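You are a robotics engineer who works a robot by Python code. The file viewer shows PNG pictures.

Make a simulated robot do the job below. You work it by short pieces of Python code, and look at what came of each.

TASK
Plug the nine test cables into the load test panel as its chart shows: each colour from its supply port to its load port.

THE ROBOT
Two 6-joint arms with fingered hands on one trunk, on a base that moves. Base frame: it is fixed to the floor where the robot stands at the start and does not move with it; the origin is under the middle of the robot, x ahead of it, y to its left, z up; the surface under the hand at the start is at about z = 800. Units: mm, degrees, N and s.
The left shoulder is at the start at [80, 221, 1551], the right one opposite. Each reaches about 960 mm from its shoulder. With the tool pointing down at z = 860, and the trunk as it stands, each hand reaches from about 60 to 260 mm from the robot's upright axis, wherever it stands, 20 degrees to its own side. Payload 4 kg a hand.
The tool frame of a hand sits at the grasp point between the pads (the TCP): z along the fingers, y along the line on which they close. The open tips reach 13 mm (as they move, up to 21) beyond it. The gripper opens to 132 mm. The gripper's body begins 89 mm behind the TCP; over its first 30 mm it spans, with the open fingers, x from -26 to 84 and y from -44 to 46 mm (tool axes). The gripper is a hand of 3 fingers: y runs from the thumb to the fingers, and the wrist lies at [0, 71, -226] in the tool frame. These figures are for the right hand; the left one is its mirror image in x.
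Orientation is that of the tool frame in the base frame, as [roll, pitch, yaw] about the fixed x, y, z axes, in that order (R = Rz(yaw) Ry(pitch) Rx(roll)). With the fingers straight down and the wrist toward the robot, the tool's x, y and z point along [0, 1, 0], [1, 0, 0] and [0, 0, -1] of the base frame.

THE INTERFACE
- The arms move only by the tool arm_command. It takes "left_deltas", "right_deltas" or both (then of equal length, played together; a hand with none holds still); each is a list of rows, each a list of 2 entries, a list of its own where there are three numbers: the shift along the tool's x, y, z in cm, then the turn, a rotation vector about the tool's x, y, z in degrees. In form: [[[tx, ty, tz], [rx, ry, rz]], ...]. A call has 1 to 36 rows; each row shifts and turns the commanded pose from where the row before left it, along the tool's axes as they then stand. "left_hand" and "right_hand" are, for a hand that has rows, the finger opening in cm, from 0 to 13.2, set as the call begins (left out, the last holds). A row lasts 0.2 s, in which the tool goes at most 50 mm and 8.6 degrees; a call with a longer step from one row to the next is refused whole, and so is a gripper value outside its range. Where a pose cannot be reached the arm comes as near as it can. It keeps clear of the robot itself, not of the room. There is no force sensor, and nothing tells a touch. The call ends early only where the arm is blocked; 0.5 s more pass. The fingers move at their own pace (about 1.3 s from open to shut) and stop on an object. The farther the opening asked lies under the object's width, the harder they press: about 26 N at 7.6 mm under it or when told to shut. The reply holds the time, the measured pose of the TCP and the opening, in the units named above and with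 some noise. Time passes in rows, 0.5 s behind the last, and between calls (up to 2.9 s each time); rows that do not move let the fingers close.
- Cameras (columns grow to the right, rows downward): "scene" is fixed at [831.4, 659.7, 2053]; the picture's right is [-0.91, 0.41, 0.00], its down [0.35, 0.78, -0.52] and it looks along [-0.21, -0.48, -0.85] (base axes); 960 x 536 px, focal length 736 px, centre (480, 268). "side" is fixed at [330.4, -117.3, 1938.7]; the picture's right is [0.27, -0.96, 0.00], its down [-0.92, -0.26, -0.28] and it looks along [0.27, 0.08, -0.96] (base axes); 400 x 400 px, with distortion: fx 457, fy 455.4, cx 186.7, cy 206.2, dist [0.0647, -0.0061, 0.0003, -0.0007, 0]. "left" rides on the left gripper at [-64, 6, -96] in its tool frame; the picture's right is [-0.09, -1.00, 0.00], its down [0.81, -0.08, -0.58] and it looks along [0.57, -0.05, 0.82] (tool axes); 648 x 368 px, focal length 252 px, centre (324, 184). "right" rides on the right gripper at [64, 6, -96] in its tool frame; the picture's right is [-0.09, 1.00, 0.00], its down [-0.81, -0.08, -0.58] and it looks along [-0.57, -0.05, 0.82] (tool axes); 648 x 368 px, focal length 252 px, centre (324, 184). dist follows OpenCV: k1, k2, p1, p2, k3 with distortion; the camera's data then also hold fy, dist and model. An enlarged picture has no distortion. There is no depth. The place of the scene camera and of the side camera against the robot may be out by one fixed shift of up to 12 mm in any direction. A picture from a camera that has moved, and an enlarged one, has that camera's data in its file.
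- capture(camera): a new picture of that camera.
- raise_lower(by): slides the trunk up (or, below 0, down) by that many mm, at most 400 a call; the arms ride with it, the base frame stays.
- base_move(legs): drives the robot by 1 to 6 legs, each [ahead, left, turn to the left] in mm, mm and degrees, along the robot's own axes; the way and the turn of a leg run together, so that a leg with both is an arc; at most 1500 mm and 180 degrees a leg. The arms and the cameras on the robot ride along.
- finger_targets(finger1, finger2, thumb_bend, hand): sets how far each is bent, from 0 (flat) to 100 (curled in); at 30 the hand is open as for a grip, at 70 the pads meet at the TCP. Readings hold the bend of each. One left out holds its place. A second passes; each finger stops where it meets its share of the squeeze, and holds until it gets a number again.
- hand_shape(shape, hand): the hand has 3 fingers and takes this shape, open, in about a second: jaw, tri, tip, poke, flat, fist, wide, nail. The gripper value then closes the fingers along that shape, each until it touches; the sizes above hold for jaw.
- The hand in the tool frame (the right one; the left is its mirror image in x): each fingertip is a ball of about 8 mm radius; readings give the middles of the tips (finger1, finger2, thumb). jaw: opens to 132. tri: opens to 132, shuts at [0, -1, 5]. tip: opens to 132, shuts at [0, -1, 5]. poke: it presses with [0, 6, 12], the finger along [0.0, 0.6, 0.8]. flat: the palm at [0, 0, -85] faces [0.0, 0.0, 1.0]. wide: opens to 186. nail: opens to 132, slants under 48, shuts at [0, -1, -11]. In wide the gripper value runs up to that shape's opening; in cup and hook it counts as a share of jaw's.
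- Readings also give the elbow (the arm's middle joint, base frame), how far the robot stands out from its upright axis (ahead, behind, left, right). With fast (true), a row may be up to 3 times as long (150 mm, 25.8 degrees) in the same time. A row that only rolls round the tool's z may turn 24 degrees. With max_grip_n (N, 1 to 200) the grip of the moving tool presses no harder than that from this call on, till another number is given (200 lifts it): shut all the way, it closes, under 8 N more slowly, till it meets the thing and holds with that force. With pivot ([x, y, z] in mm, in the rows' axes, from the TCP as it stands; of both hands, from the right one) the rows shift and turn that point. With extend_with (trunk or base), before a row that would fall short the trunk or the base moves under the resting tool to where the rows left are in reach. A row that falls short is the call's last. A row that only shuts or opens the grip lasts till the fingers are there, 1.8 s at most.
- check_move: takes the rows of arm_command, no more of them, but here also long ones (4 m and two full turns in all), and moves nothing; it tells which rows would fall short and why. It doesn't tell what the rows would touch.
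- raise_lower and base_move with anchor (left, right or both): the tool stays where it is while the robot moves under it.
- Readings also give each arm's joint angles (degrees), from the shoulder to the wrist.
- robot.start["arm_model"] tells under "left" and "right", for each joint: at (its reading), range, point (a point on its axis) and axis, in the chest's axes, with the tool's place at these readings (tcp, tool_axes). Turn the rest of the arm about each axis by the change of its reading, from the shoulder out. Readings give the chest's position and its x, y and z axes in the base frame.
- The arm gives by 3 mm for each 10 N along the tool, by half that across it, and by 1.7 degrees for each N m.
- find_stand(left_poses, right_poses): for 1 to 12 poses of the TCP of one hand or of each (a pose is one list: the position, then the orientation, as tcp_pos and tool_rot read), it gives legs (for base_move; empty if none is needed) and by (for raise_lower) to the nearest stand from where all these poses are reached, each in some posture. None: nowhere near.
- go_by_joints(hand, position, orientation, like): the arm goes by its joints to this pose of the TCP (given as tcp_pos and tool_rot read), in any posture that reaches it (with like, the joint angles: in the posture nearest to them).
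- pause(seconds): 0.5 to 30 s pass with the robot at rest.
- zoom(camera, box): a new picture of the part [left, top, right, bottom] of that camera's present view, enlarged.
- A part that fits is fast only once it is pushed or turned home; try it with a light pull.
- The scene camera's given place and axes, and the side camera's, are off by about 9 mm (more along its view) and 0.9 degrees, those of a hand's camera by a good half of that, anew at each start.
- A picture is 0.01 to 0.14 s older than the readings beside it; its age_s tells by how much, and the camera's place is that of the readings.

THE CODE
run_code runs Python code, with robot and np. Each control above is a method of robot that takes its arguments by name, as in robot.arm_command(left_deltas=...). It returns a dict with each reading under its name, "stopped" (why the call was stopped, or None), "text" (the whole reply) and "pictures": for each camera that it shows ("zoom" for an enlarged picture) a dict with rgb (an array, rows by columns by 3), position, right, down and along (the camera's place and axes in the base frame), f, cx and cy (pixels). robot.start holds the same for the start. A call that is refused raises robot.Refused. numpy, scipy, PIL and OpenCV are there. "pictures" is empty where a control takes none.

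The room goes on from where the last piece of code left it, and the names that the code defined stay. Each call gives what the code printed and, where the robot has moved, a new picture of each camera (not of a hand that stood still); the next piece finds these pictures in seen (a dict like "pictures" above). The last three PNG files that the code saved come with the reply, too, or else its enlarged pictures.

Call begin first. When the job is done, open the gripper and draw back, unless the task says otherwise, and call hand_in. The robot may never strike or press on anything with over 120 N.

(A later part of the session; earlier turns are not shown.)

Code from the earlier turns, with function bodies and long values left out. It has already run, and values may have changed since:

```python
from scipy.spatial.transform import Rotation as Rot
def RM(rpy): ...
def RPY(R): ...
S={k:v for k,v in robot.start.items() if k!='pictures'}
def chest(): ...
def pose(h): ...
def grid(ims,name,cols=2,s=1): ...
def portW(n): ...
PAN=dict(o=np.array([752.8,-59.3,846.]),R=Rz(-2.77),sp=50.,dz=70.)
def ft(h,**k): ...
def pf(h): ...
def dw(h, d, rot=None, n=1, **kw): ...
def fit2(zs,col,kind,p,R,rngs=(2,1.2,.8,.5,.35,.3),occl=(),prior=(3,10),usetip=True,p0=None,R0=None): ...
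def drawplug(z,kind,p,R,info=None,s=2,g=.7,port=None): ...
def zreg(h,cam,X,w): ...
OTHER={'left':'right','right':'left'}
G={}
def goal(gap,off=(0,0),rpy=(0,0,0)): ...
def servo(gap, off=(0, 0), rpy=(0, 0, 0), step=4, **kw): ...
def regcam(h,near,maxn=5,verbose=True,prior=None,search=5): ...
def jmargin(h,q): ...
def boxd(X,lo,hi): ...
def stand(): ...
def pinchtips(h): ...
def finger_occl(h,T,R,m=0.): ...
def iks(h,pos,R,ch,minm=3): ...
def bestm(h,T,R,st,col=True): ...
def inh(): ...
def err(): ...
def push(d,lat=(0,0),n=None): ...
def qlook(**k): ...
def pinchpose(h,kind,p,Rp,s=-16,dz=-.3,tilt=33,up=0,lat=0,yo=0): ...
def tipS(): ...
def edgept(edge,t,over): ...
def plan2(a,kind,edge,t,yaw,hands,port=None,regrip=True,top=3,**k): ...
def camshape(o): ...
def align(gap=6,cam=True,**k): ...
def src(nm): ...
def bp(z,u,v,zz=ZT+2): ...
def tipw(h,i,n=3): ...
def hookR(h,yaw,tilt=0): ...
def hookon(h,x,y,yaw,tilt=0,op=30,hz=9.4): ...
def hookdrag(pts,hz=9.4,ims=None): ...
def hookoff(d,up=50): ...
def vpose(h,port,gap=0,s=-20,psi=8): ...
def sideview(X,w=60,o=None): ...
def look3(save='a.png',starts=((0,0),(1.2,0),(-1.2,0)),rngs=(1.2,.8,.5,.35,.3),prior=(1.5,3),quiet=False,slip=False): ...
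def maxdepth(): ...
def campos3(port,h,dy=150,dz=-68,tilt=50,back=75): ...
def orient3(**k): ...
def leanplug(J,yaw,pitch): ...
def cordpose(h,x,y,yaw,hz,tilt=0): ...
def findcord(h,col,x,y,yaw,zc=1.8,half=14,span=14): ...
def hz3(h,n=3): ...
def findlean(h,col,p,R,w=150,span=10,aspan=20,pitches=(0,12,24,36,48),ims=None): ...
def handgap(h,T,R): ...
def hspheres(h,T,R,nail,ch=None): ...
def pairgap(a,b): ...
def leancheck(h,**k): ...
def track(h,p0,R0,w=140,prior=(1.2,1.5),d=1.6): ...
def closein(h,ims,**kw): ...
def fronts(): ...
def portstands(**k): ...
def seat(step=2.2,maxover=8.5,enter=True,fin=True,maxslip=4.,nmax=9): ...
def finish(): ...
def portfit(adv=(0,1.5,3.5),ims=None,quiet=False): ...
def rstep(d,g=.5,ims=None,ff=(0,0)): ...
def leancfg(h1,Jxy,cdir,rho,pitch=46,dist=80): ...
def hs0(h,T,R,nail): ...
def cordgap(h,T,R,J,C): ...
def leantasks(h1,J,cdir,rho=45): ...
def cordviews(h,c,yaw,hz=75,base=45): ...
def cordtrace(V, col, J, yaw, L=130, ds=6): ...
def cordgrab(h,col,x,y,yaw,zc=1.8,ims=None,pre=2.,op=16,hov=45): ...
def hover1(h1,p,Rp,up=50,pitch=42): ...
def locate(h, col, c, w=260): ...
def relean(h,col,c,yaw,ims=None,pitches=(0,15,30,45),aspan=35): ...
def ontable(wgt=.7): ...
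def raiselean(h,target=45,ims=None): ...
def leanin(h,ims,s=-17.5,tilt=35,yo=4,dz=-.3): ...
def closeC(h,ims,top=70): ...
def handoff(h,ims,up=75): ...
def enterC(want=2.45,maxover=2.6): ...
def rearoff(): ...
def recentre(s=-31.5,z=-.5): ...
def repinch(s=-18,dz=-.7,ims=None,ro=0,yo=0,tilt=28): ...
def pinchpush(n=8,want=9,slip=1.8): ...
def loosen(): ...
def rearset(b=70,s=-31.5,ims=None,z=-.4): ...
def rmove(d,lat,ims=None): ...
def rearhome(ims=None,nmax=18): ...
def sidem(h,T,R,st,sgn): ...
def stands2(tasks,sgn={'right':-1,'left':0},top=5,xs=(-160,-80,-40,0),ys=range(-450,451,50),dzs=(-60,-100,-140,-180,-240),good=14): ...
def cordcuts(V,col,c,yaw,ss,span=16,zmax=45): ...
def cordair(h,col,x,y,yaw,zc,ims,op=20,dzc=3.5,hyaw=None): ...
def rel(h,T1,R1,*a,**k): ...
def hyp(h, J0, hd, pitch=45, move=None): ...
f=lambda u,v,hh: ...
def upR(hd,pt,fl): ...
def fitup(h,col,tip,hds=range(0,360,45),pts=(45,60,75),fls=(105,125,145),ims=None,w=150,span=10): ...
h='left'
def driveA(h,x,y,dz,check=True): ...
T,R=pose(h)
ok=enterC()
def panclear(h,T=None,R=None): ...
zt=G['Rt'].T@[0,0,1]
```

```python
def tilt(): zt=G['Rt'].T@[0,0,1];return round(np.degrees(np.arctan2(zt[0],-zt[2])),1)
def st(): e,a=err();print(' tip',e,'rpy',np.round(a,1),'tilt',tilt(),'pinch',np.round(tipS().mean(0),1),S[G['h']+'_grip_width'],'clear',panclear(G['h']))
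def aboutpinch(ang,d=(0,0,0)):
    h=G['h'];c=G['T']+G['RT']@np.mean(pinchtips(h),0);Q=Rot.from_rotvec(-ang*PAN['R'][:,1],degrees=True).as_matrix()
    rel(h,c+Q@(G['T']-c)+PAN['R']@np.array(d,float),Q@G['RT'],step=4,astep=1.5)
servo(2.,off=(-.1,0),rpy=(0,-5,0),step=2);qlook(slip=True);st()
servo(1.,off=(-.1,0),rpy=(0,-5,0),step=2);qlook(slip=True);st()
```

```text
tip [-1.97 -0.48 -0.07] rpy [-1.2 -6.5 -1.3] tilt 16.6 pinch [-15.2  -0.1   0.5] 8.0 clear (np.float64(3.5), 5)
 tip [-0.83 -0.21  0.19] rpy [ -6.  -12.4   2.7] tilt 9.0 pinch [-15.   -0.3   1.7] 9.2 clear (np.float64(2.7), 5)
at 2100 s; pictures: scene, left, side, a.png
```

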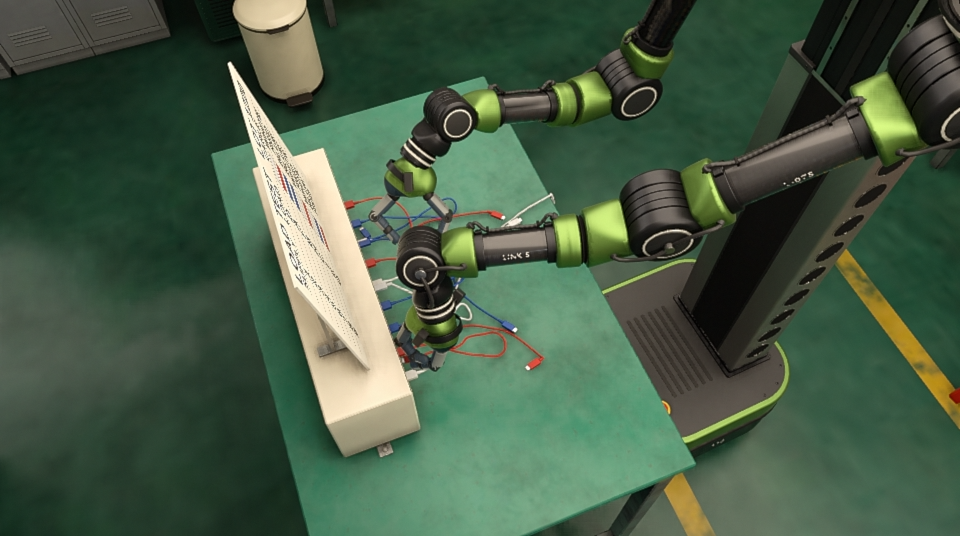

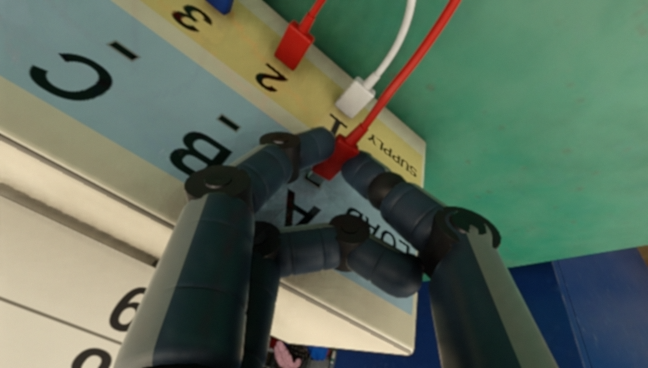

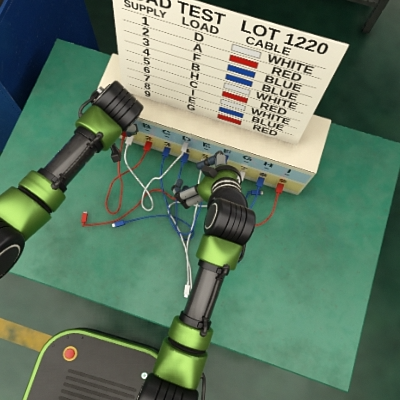

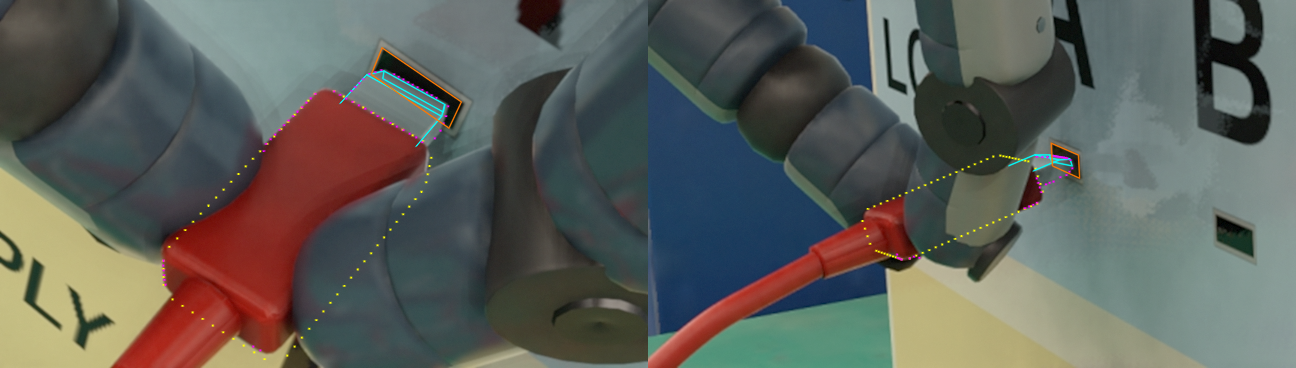

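```python
push(2.,(0,0),n=2);qlook(slip=True,save=None);st()
e,a=err()
if e[0]>.2:
    for k in range(3):
        e,a=err();aboutpinch(4,(.5,np.clip(a[2]*.2,-1,1),np.clip(-a[1]*.25,-2,2.5)));qlook(slip=True,rngs=(1.6,1.2,.8,.5,.35,.3));st();e,a=err()
        if e[0]<0 or abs(e[2])>1 or S[h+'_grip_width']<6: break
```

```text
tip [-0.19 -0.06  0.09] rpy [-2.  -7.5  2.4] tilt 13.8 pinch [-13.9  -0.3   1. ] 8.1 clear (np.float64(0.5), 5)
at 2101 s; pictures: scene, side, 7410_zoom.png, 7411_zoom.png, 7412_zoom.png
```

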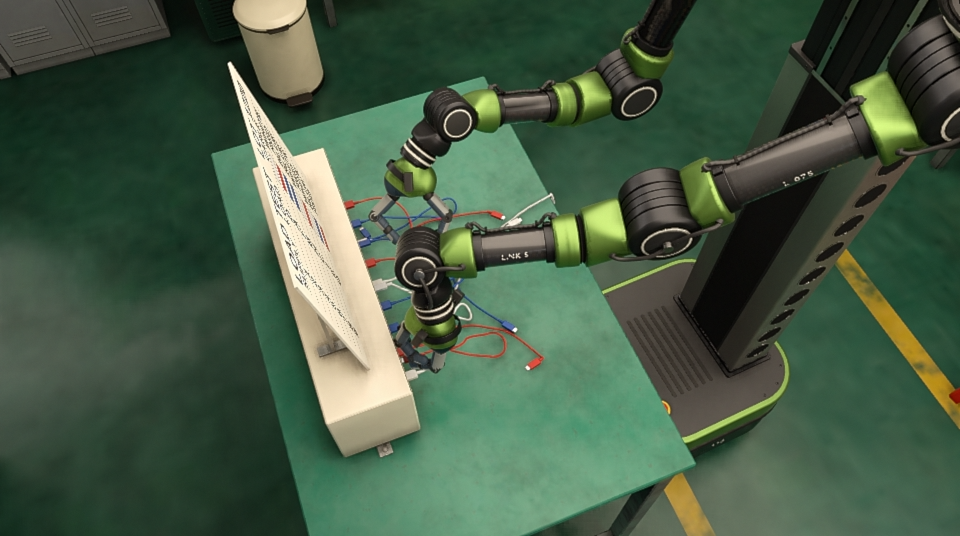

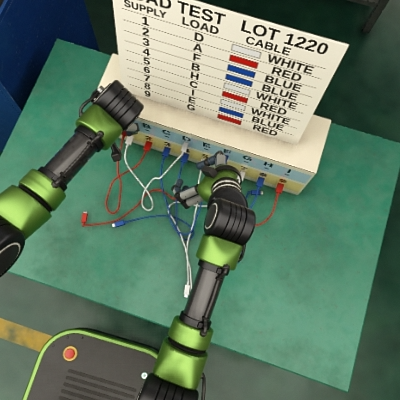

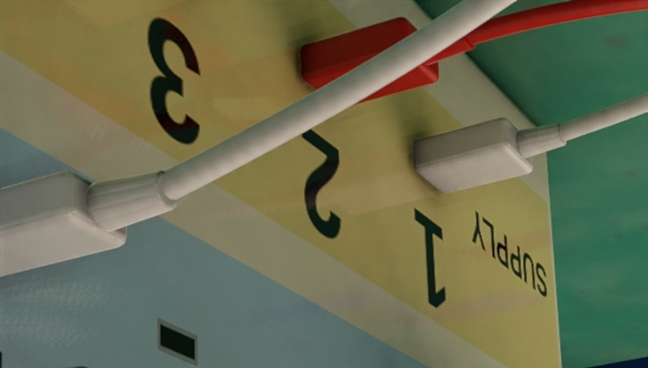

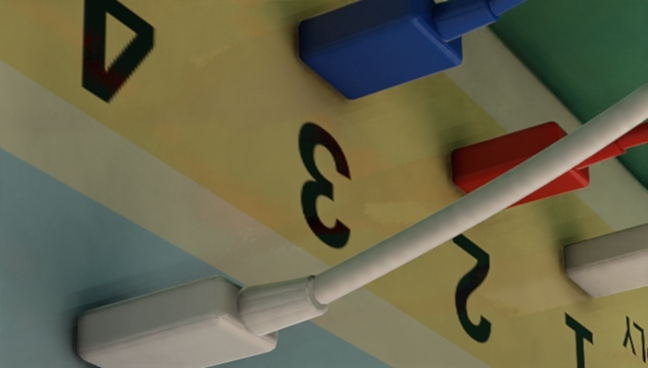

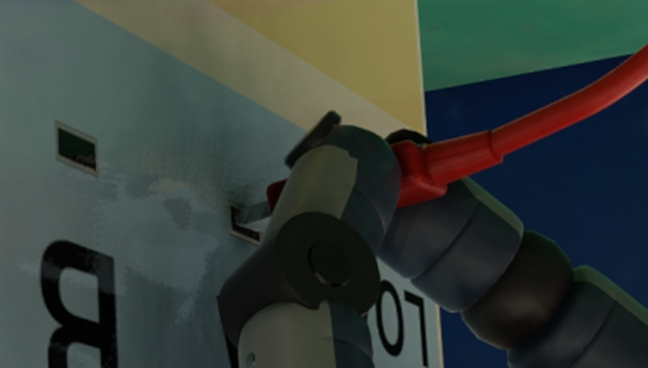

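```python
def abouttip(ang,d=(0,0,0)):
    h=G['h'];c=G['p']+G['R']@[6.5,0,0];Q=Rot.from_rotvec(-ang*PAN['R'][:,1],degrees=True).as_matrix()
    rel(h,c+Q@(G['T']-c)+PAN['R']@np.array(d,float),Q@G['RT'],step=4,astep=1.5)
e,a=err();abouttip(4,(1.3,-e[1]-.1,-e[2]-.15));qlook(slip=True,rngs=(1.6,1.2,.8,.5,.35,.3));st()
```

```text
tip [0.36 0.02 0.06] rpy [ -2.7 -11.1   2.4] tilt 14.2 pinch [-14.6   0.5   0.8] 8.0 clear (np.float64(4.1), 5)
at 2102 s; pictures: scene, left, side, a.png
```

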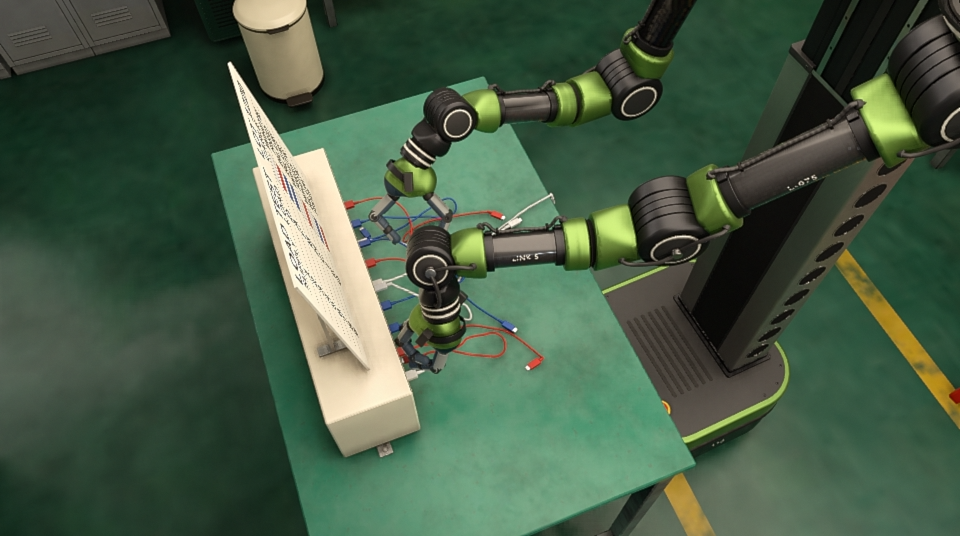

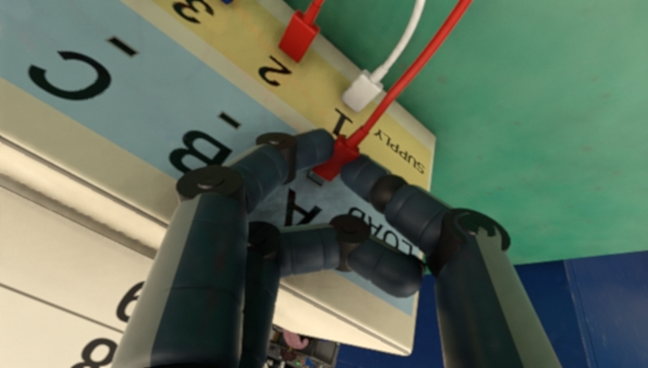

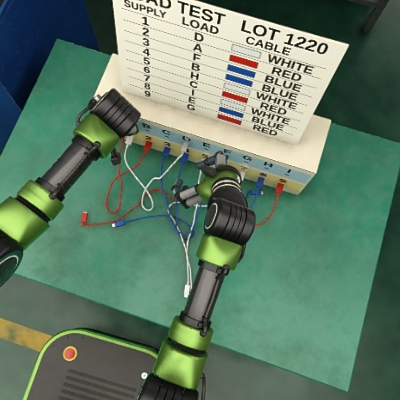

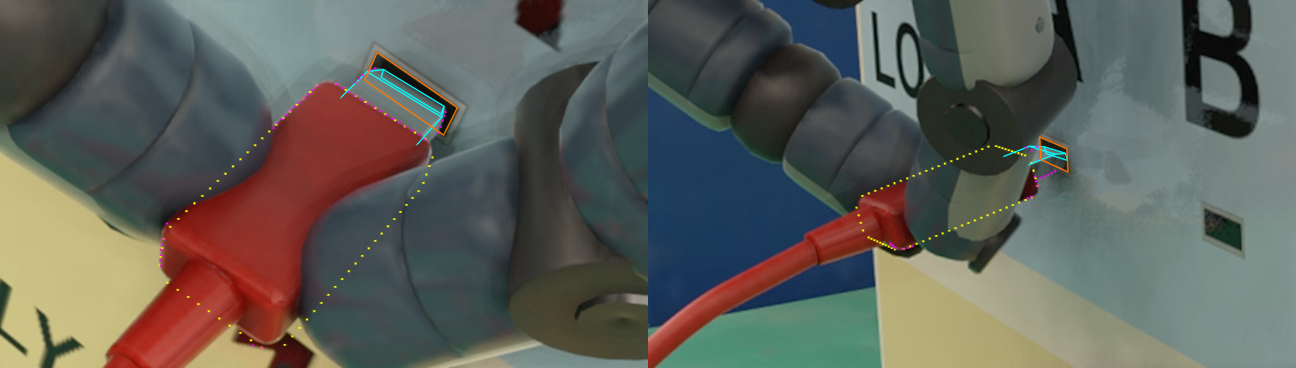

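```python
for k in range(4):
    e,a=err();push(.9,(np.clip(a[2]*.2,-.7,.7),np.clip(-a[1]*.17,-1,1.8)),n=3);qlook(slip=True,rngs=(1.6,1.2,.8,.5,.35,.3));st();e,a=err()
    if e[0]<0 or abs(e[2])>.9 or S[h+'_grip_width']<6.5 or panclear(h)[0]<1 or tipS().mean(0)[0]>-12.5 or e[0]>2.4: break
```

```text
tip [0.68 0.02 0.14] rpy [-2.6 -8.9  1.7] tilt 16.5 pinch [-14.3   0.5   0.8] 8.2 clear (np.float64(2.0), 5)
 tip [ 0.98 -0.27 -0.22] rpy [-5.2 -3.2 -0.4] tilt 22.3 pinch [-13.9  -0.1   0.1] 8.2 clear (np.float64(4.1), 5)
 tip [ 1.16 -0.28 -0.19] rpy [-5.6 -0.9 -0.5] tilt 24.5 pinch [-13.6  -0.3   0.2] 8.2 clear (np.float64(2.1), 5)
 tip [ 1.88 -0.09 -0.78] rpy [-0.4 -2.3  2.9] tilt 23.1 pinch [-11.1  -0.5   1.2] 7.5 clear (np.float64(-0.1), 5)
at 2106 s; pictures: scene, left, side, a.png
```

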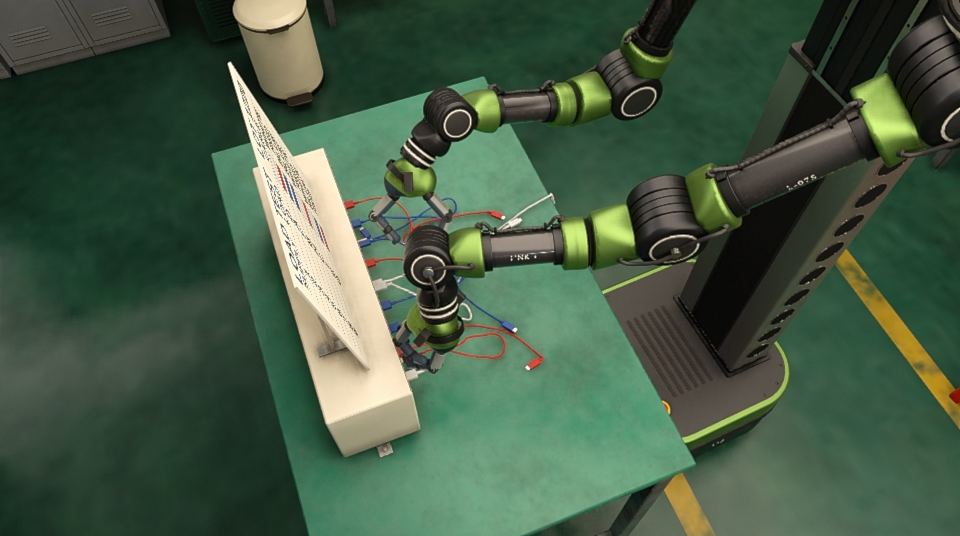

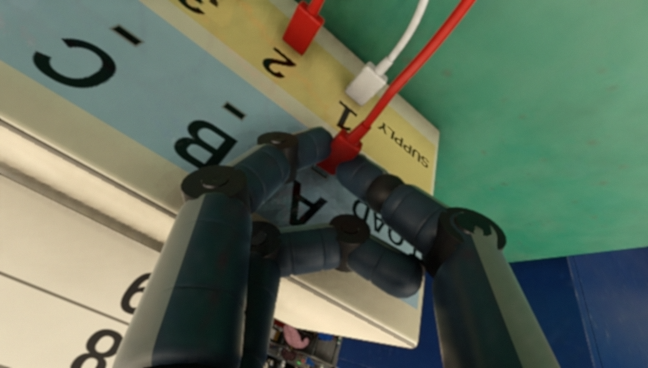

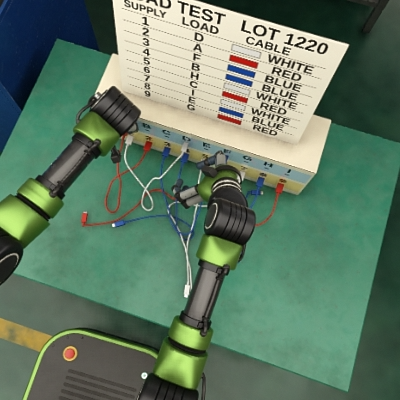

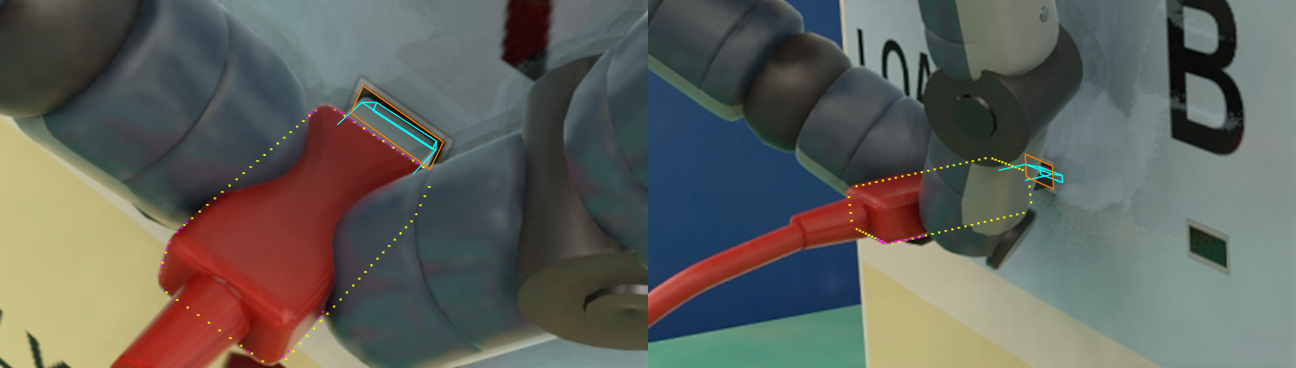

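```python
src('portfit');ims=[];portfit(adv=(0,-.8),ims=ims);st();pf(h);grid(ims,'a.png',2)
```

```text
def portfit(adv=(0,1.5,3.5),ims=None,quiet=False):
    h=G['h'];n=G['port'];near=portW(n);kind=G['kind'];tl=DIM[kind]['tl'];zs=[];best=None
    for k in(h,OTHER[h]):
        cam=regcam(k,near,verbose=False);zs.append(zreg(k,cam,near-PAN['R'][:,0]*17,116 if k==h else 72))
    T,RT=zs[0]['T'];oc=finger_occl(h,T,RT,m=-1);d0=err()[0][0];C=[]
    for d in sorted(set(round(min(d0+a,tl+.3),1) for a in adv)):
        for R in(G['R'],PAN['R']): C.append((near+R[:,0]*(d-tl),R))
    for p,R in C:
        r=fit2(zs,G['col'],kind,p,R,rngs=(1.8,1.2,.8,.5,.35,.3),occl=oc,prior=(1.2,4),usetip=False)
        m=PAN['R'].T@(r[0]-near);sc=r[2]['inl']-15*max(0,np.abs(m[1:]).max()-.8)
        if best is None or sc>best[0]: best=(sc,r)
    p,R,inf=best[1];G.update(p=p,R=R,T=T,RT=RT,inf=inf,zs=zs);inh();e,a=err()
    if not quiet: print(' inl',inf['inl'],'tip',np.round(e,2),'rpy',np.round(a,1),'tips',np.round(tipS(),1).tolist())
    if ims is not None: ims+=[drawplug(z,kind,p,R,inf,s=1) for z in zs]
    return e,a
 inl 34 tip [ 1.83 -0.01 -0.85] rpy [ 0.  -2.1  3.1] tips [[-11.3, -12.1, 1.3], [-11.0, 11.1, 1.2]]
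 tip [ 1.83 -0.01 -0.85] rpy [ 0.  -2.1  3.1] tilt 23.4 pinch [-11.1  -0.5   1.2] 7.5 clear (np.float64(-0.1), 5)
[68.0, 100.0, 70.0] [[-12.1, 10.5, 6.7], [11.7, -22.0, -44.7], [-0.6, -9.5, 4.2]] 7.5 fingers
at 2106 s; pictures: a.png
```

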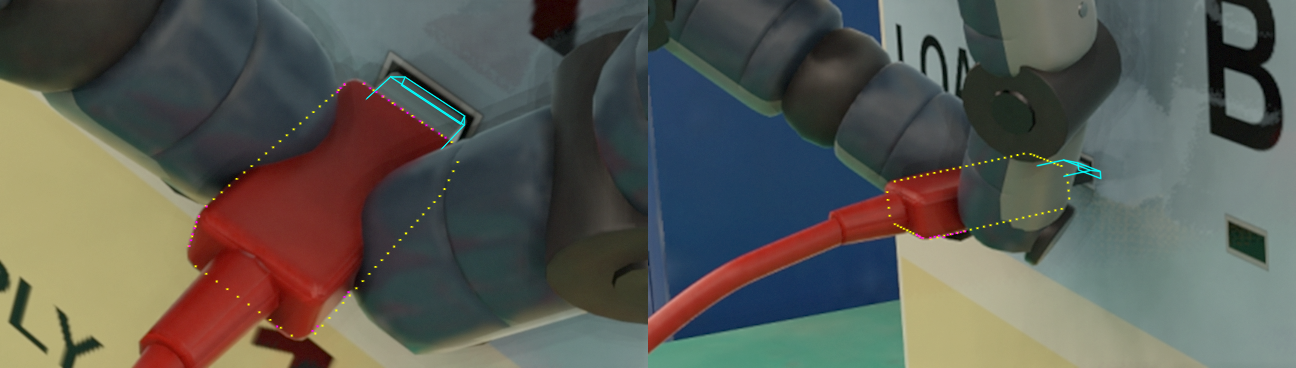

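```python
aboutpinch(3.5,(0,.8,0));portfit(adv=(0,.8));st()
ims=[];push(1.,(.2,-.2),n=3);portfit(adv=(0,1.),ims=ims);st();pf(h);grid(ims,'a.png',2)
```

```text
inl 41 tip [ 2.11 -0.03 -0.89] rpy [-4.3 -4.6 -1.7] tips [[-10.4, -12.4, 2.3], [-12.0, 11.2, 2.1]]
 tip [ 2.11 -0.03 -0.89] rpy [-4.3 -4.6 -1.7] tilt 24.3 pinch [-11.2  -0.6   2.2] 8.2 clear (np.float64(4.0), 5)
 inl 40 tip [ 1.72  0.03 -0.96] rpy [-1.6 -2.2 -2.9] tips [[-11.2, -11.6, 2.1], [-10.8, 9.9, 1.9]]
 tip [ 1.72  0.03 -0.96] rpy [-1.6 -2.2 -2.9] tilt 26.8 pinch [-11.   -0.9   2. ] 6.7 clear (np.float64(3.8), 5)
[69.0, 100.0, 70.0] [[-12.5, 9.2, 5.1], [11.7, -22.0, -44.7], [-0.3, -8.5, 4.5]] 6.7 fingers
at 2108 s; pictures: scene, side, a.png
```

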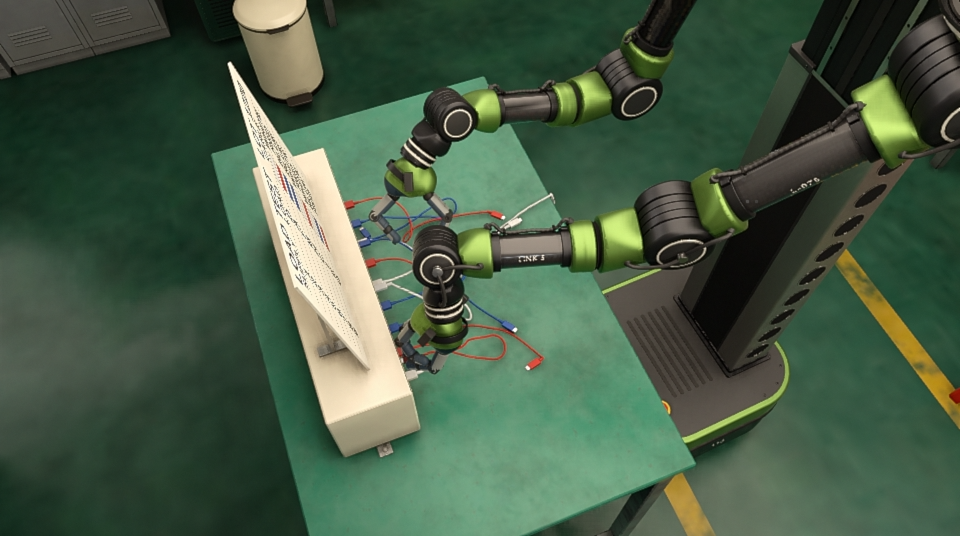

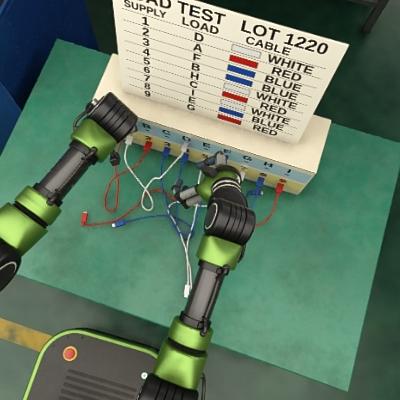

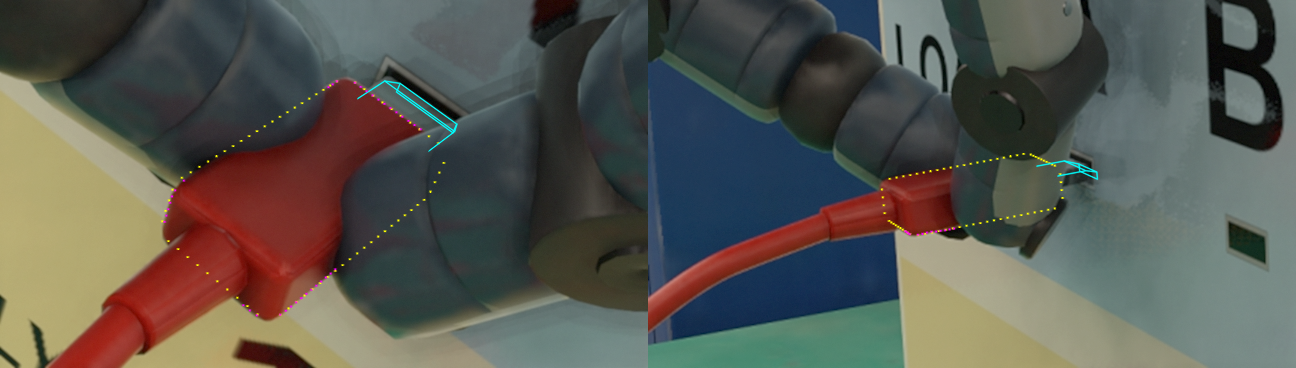

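```python
ft(h,finger1=66,thumb_bend=67);ft(h,finger1=65,thumb_bend=65);ims=[];portfit(adv=(0,),ims=ims);st();grid(ims,'a.png',2)
```

```text
inl 0 tip [ 1.16  0.87 -0.36] rpy [ 0.1 -0.1 -0.6] tips [[-5.9, -17.3, 2.3], [-11.7, 17.2, -3.3]]
 tip [ 1.16  0.87 -0.36] rpy [ 0.1 -0.1 -0.6] tilt 28.9 pinch [-8.8 -0.1 -0.5] 19.6 clear (np.float64(2.3), 5)
at 2110 s; pictures: scene, left, side, a.png
```

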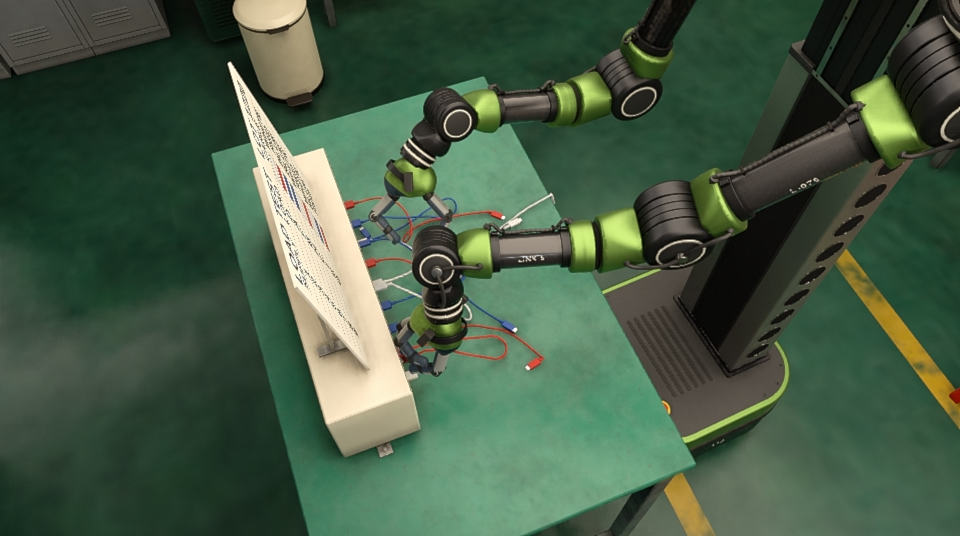

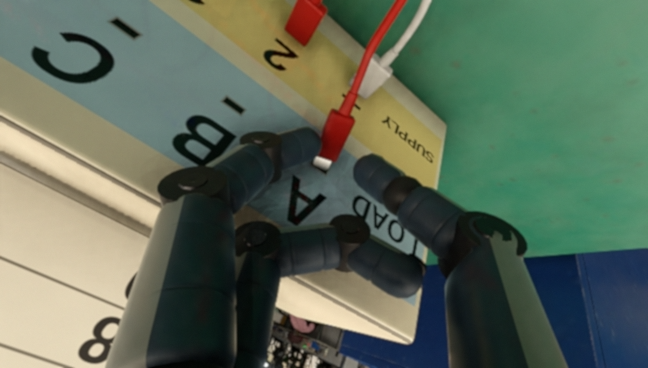

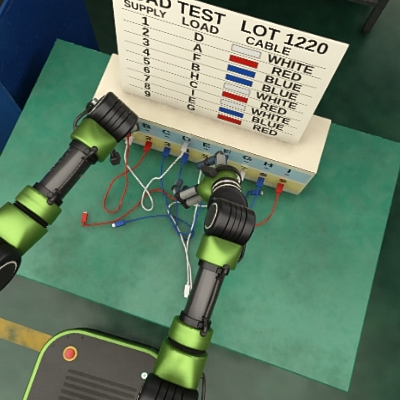

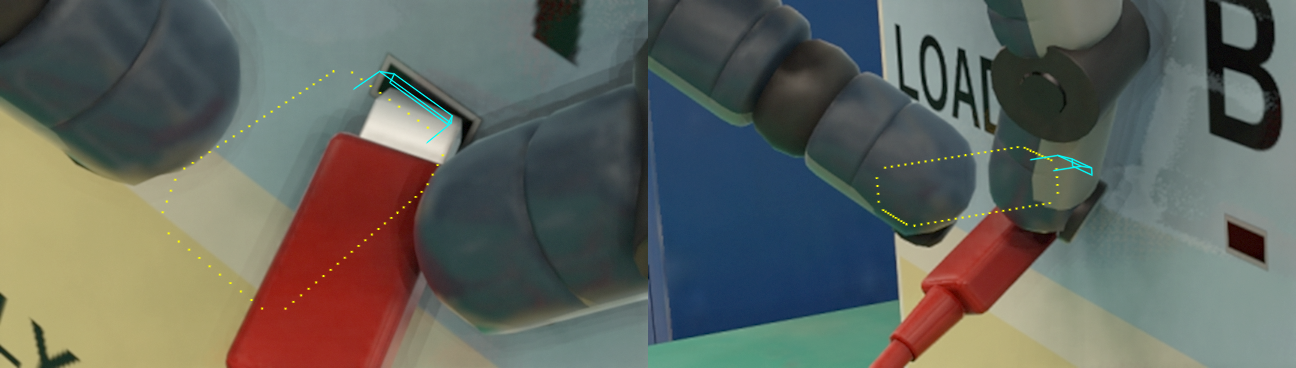

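```python
def droopfit(pts=(-25,-35,-45),yws=(0,10,20),ims=None,d0=.6):
    h=G['h'];near=portW(G['port']);zs=[];best=None
    for k in(h,OTHER[h]):
        cam=regcam(k,near,verbose=False);zs.append(zreg(k,cam,near-PAN['R'][:,0]*16-[0,0,9],116 if k==h else 72))
    T,RT=zs[0]['T'];oc=finger_occl(h,T,RT,m=-1)
    for pt in pts:
        for yw in yws:
            R=PAN['R']@RM([0,pt,yw]);r=fit2(zs,G['col'],'C',near+R[:,0]*(d0-6.5),R,rngs=(2.5,1.8,1.2,.8,.5,.35,.3),occl=oc,prior=(1.5,8),usetip=False)
            if best is None or r[2]['inl']>best[2]['inl']: best=r
    p,R,inf=best;G.update(p=p,R=R,T=T,RT=RT,inf=inf,zs=zs);inh();e,a=err();print(' inl',inf['inl'],'tip',np.round(e,2),'rpy',np.round(a,1),'tips',np.round(tipS(),1).tolist())
    if ims is not None: ims+=[drawplug(z,'C',p,R,inf,s=1) for z in zs]
ims=[];droopfit(ims=ims);grid(ims,'a.png',2)
for tl in (35,25,15,10,5,0):
    T,R=pinchpose(h,'C',G['p'],G['R'],s=-18,tilt=tl,yo=-4);s=iks(h,T,R,chest(),0);print(tl,[round(jmargin(h,q)) for q in s],panclear(h,T,R) if s else None,round(np.degrees(Rot.from_matrix(G['RT'].T@R).magnitude())))
```

```text
inl 97 tip [ 0.45 -0.13  0.1 ] rpy [-17.1 -28.2  17.6] tips [[-6.9, -14.0, 5.3], [-4.9, 21.2, 8.5]]
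35 [33] (np.float64(7.2), 0) 37
25 [34] (np.float64(6.9), 0) 27
15 [29] (np.float64(6.7), 0) 18
10 [26] (np.float64(6.6), 0) 13
5 [24] (np.float64(6.6), 0) 9
0 [18] (np.float64(5.8), 1) 7
at 2110 s; pictures: a.png
```

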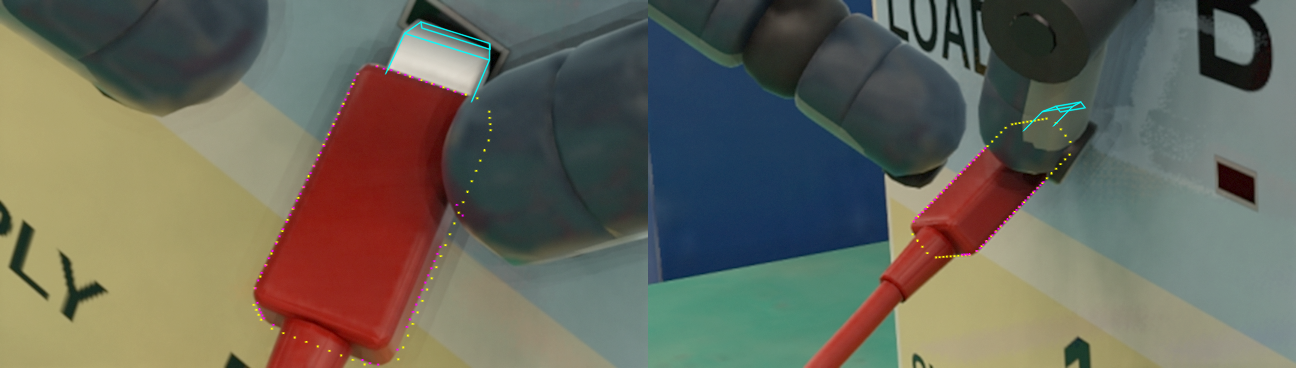

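```python
def dtrack(ims=None,var=((0,0,0),(8,0,0),(-8,0,0),(8,-5,-4),(0,-6,0),(0,0,6),(12,-4,-6),(16,0,0))):
    h=G['h'];near=portW(G['port']);zs=[];best=None
    for k in(h,OTHER[h]):
        cam=regcam(k,near,verbose=False);zs.append(zreg(k,cam,G['p']+G['R']@[-13,0,0],116 if k==h else 72))
    T,RT=zs[0]['T'];oc=finger_occl(h,T,RT,m=-1);t=G['p']+G['R']@[6.5,0,0]
    for v in var:
        R=G['R']@RM(v);r=fit2(zs,G['col'],'C',t-R[:,0]*6.5,R,rngs=(2.2,1.6,1.2,.8,.5,.35,.3),occl=oc,prior=(1.2,8),usetip=False)
        if best is None or r[2]['inl']>best[2]['inl']: best=r
    p,R,inf=best;G.update(p=p,R=R,T=T,RT=RT,inf=inf,zs=zs);inh();e,a=err();print(' inl',inf['inl'],'tip',np.round(e,2),'rpy',np.round(a,1),'tips',np.round(tipS(),1).tolist())
    if ims is not None: ims+=[drawplug(z,'C',p,R,inf,s=1) for z in zs]
ims=[];dtrack(ims)
T,R=pinchpose(h,'C',G['p'],G['R'],s=-17.5,tilt=20,yo=-2,lat=1.5,dz=0);rel(h,T,R,step=3,astep=3);dtrack(ims);grid(ims,'a.png',2)
```

```text
inl 97 tip [ 0.5  -0.11  0.05] rpy [-17.2 -28.1  17.6] tips [[-6.9, -14.1, 5.4], [-5.0, 21.2, 8.6]]
 inl 73 tip [ 0.73  0.11 -0.47] rpy [-15.1 -32.8  23.5] tips [[-15.9, -15.4, 0.9], [-16.6, 20.0, 1.2]]
at 2113 s; pictures: scene, left, side, a.png
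```

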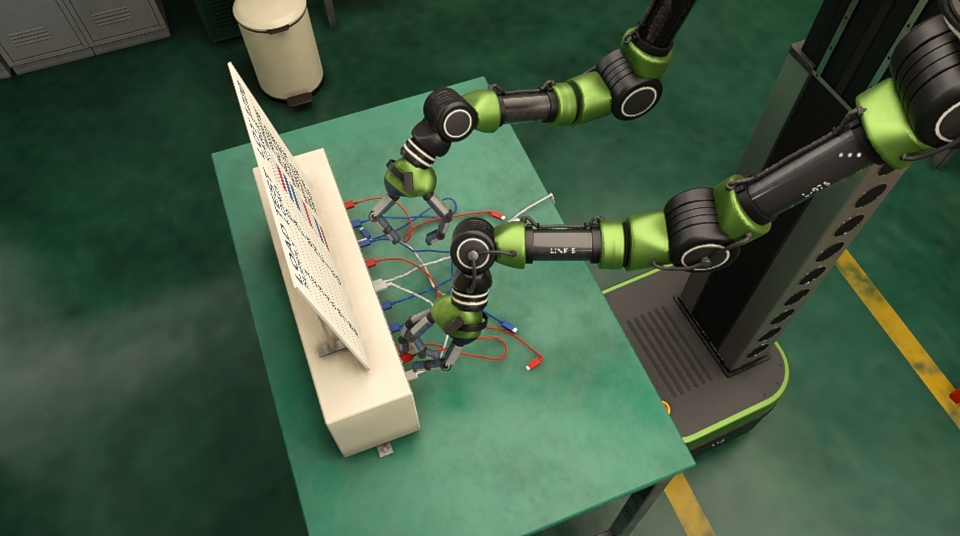

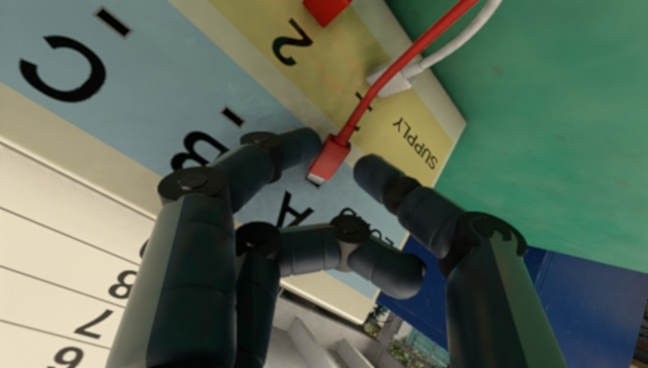

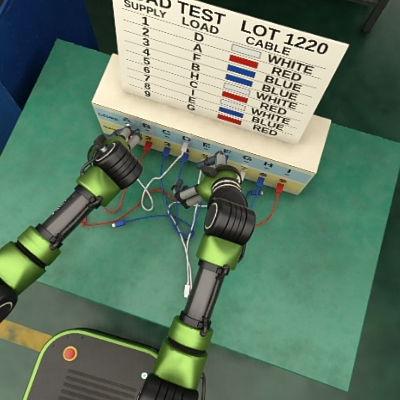

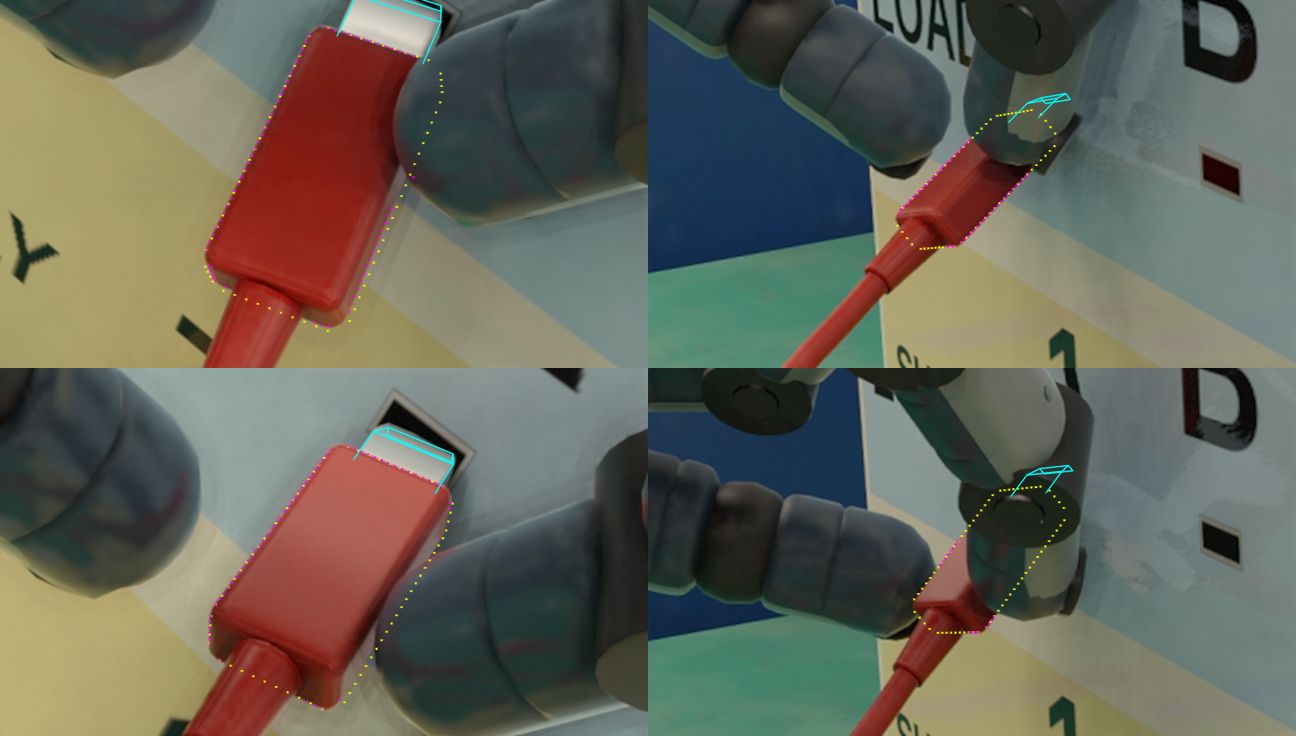

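```python
T,R=pinchpose(h,'C',G['p'],G['R'],s=-18,tilt=32,yo=-2,lat=.7,dz=-.8);print(panclear(h,T,R));rel(h,T,R,step=3,astep=4);ims=[];dtrack(ims,var=((0,0,0),(0,-4,3),(5,-4,3),(-5,-4,3),(0,-8,5)));t=tipS().mean(0)
if G['inf']['inl']>40 and abs(t[2])<1.2:
    log=[]
    for b in (67,68,69,70): ft(h,finger1=b,thumb_bend=b);log.append(S[h+'_grip_width'])
    print(log);dtrack(ims,var=((0,0,0),(8,0,0),(-8,0,0),(0,4,-5),(8,4,-5),(14,0,-5)));print(tilt())
grid(ims,'a.png',2)
```

```text
(np.float64(2.8), 0)
 inl 68 tip [-0.09 -0.88 -0.25] rpy [-15.8 -33.1  24.6] tips [[-15.1, -15.5, -4.9], [-17.3, 19.7, -2.3]]
at 2114 s; pictures: scene, left, side, a.png
```

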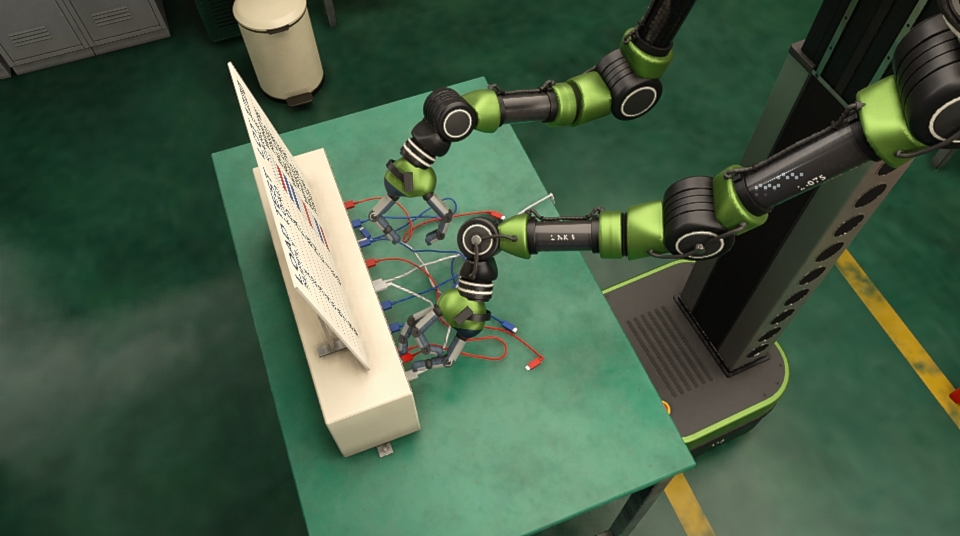

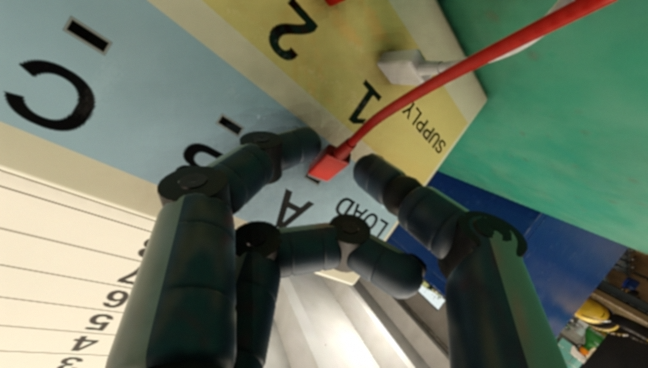

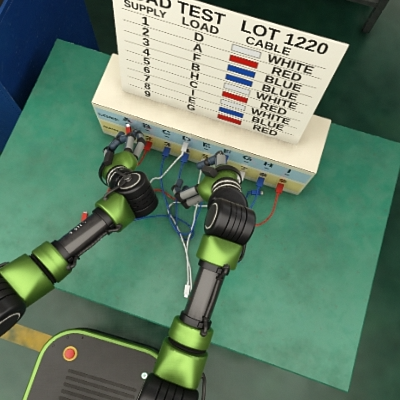

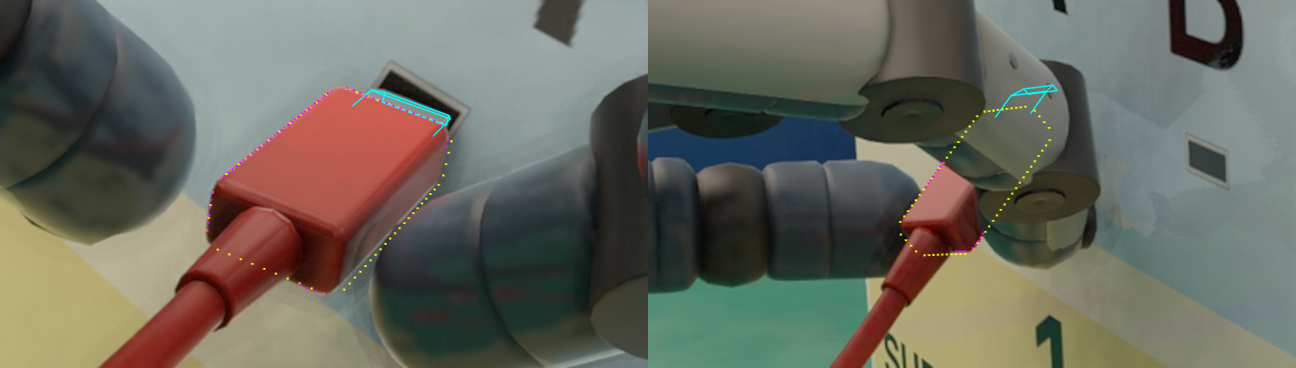

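```python
print('reg vs arm',G['T']-pose(h)[0],Rot.from_matrix(G['RT'].T@pose(h)[1]).as_rotvec(degrees=True),'aim',G['R'].T@(G['T']-T))
z=G['zs'][0];oc=finger_occl(h,G['T'],G['RT'],m=0)
for k in(-2,0,2):
    d_=G['p']-z['position'];d_/=np.linalg.norm(d_)
    p,R,inf=fit2([z],'red','C',G['p']+d_*k,G['R'],rngs=(1.6,1.1,.8,.5,.35,.3),occl=oc,prior=(3,6))
    print(inf['inl'],np.round([R.T@(G['T']+G['RT']@t-p) for t in pinchtips(h)],1).tolist(),np.round(RPY(PAN['R'].T@R),1),np.round(PAN['R'].T@(p+R[:,0]*6.5-portW('A')),1))
```

```text
reg vs arm [ 0.06 -0.3   0.01] [-0.05  0.01  0.02] aim [ 0.4   0.02 -0.97]
56 [[-15.1, -15.6, -4.7], [-17.3, 19.7, -2.5]] [-15.  -33.2  24.5] [-0.2 -1.  -0.2]
58 [[-16.8, -16.4, -3.5], [-19.3, 18.9, -1.3]] [-14.8 -34.3  24.1] [1.5 0.2 0. ]
59 [[-17.7, -16.9, -2.8], [-20.5, 18.4, -0.6]] [-14.7 -34.8  23.9] [2.5 0.9 0.1]
at 2114 s; pictures: none, as the robot has not moved
```

```python
dw(h,G['R']@[-.8,1.,2.4],n=2);ims=[];dtrack(ims,var=((0,0,0),(0,-4,3),(5,-4,3),(-5,-4,3)));t=tipS().mean(0)
if G['inf']['inl']>40 and -1.6<t[2]<.8:
    log=[]
    for b in (67,68,69,70): ft(h,finger1=b,thumb_bend=b);log.append(S[h+'_grip_width'])
    print(log);dtrack(ims,var=((0,0,0),(8,0,0),(-8,0,0),(0,4,-5),(8,4,-5),(14,0,-5)));print(tilt())
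grid(ims,'a.png',2)
```

```text
inl 72 tip [0.6  0.14 0.01] rpy [-15.4 -34.   24.2] tips [[-16.9, -15.5, -1.9], [-19.4, 19.8, 0.5]]
[15.0, 11.2, 9.5, 9.5]
 inl 37 tip [ 0.16  0.96 -0.04] rpy [ -4.8 -34.5  19.3] tips [[-17.9, -13.6, 0.0], [-18.9, 11.9, 0.2]]
30.9
at 2119 s; pictures: scene, left, side, a.png
```

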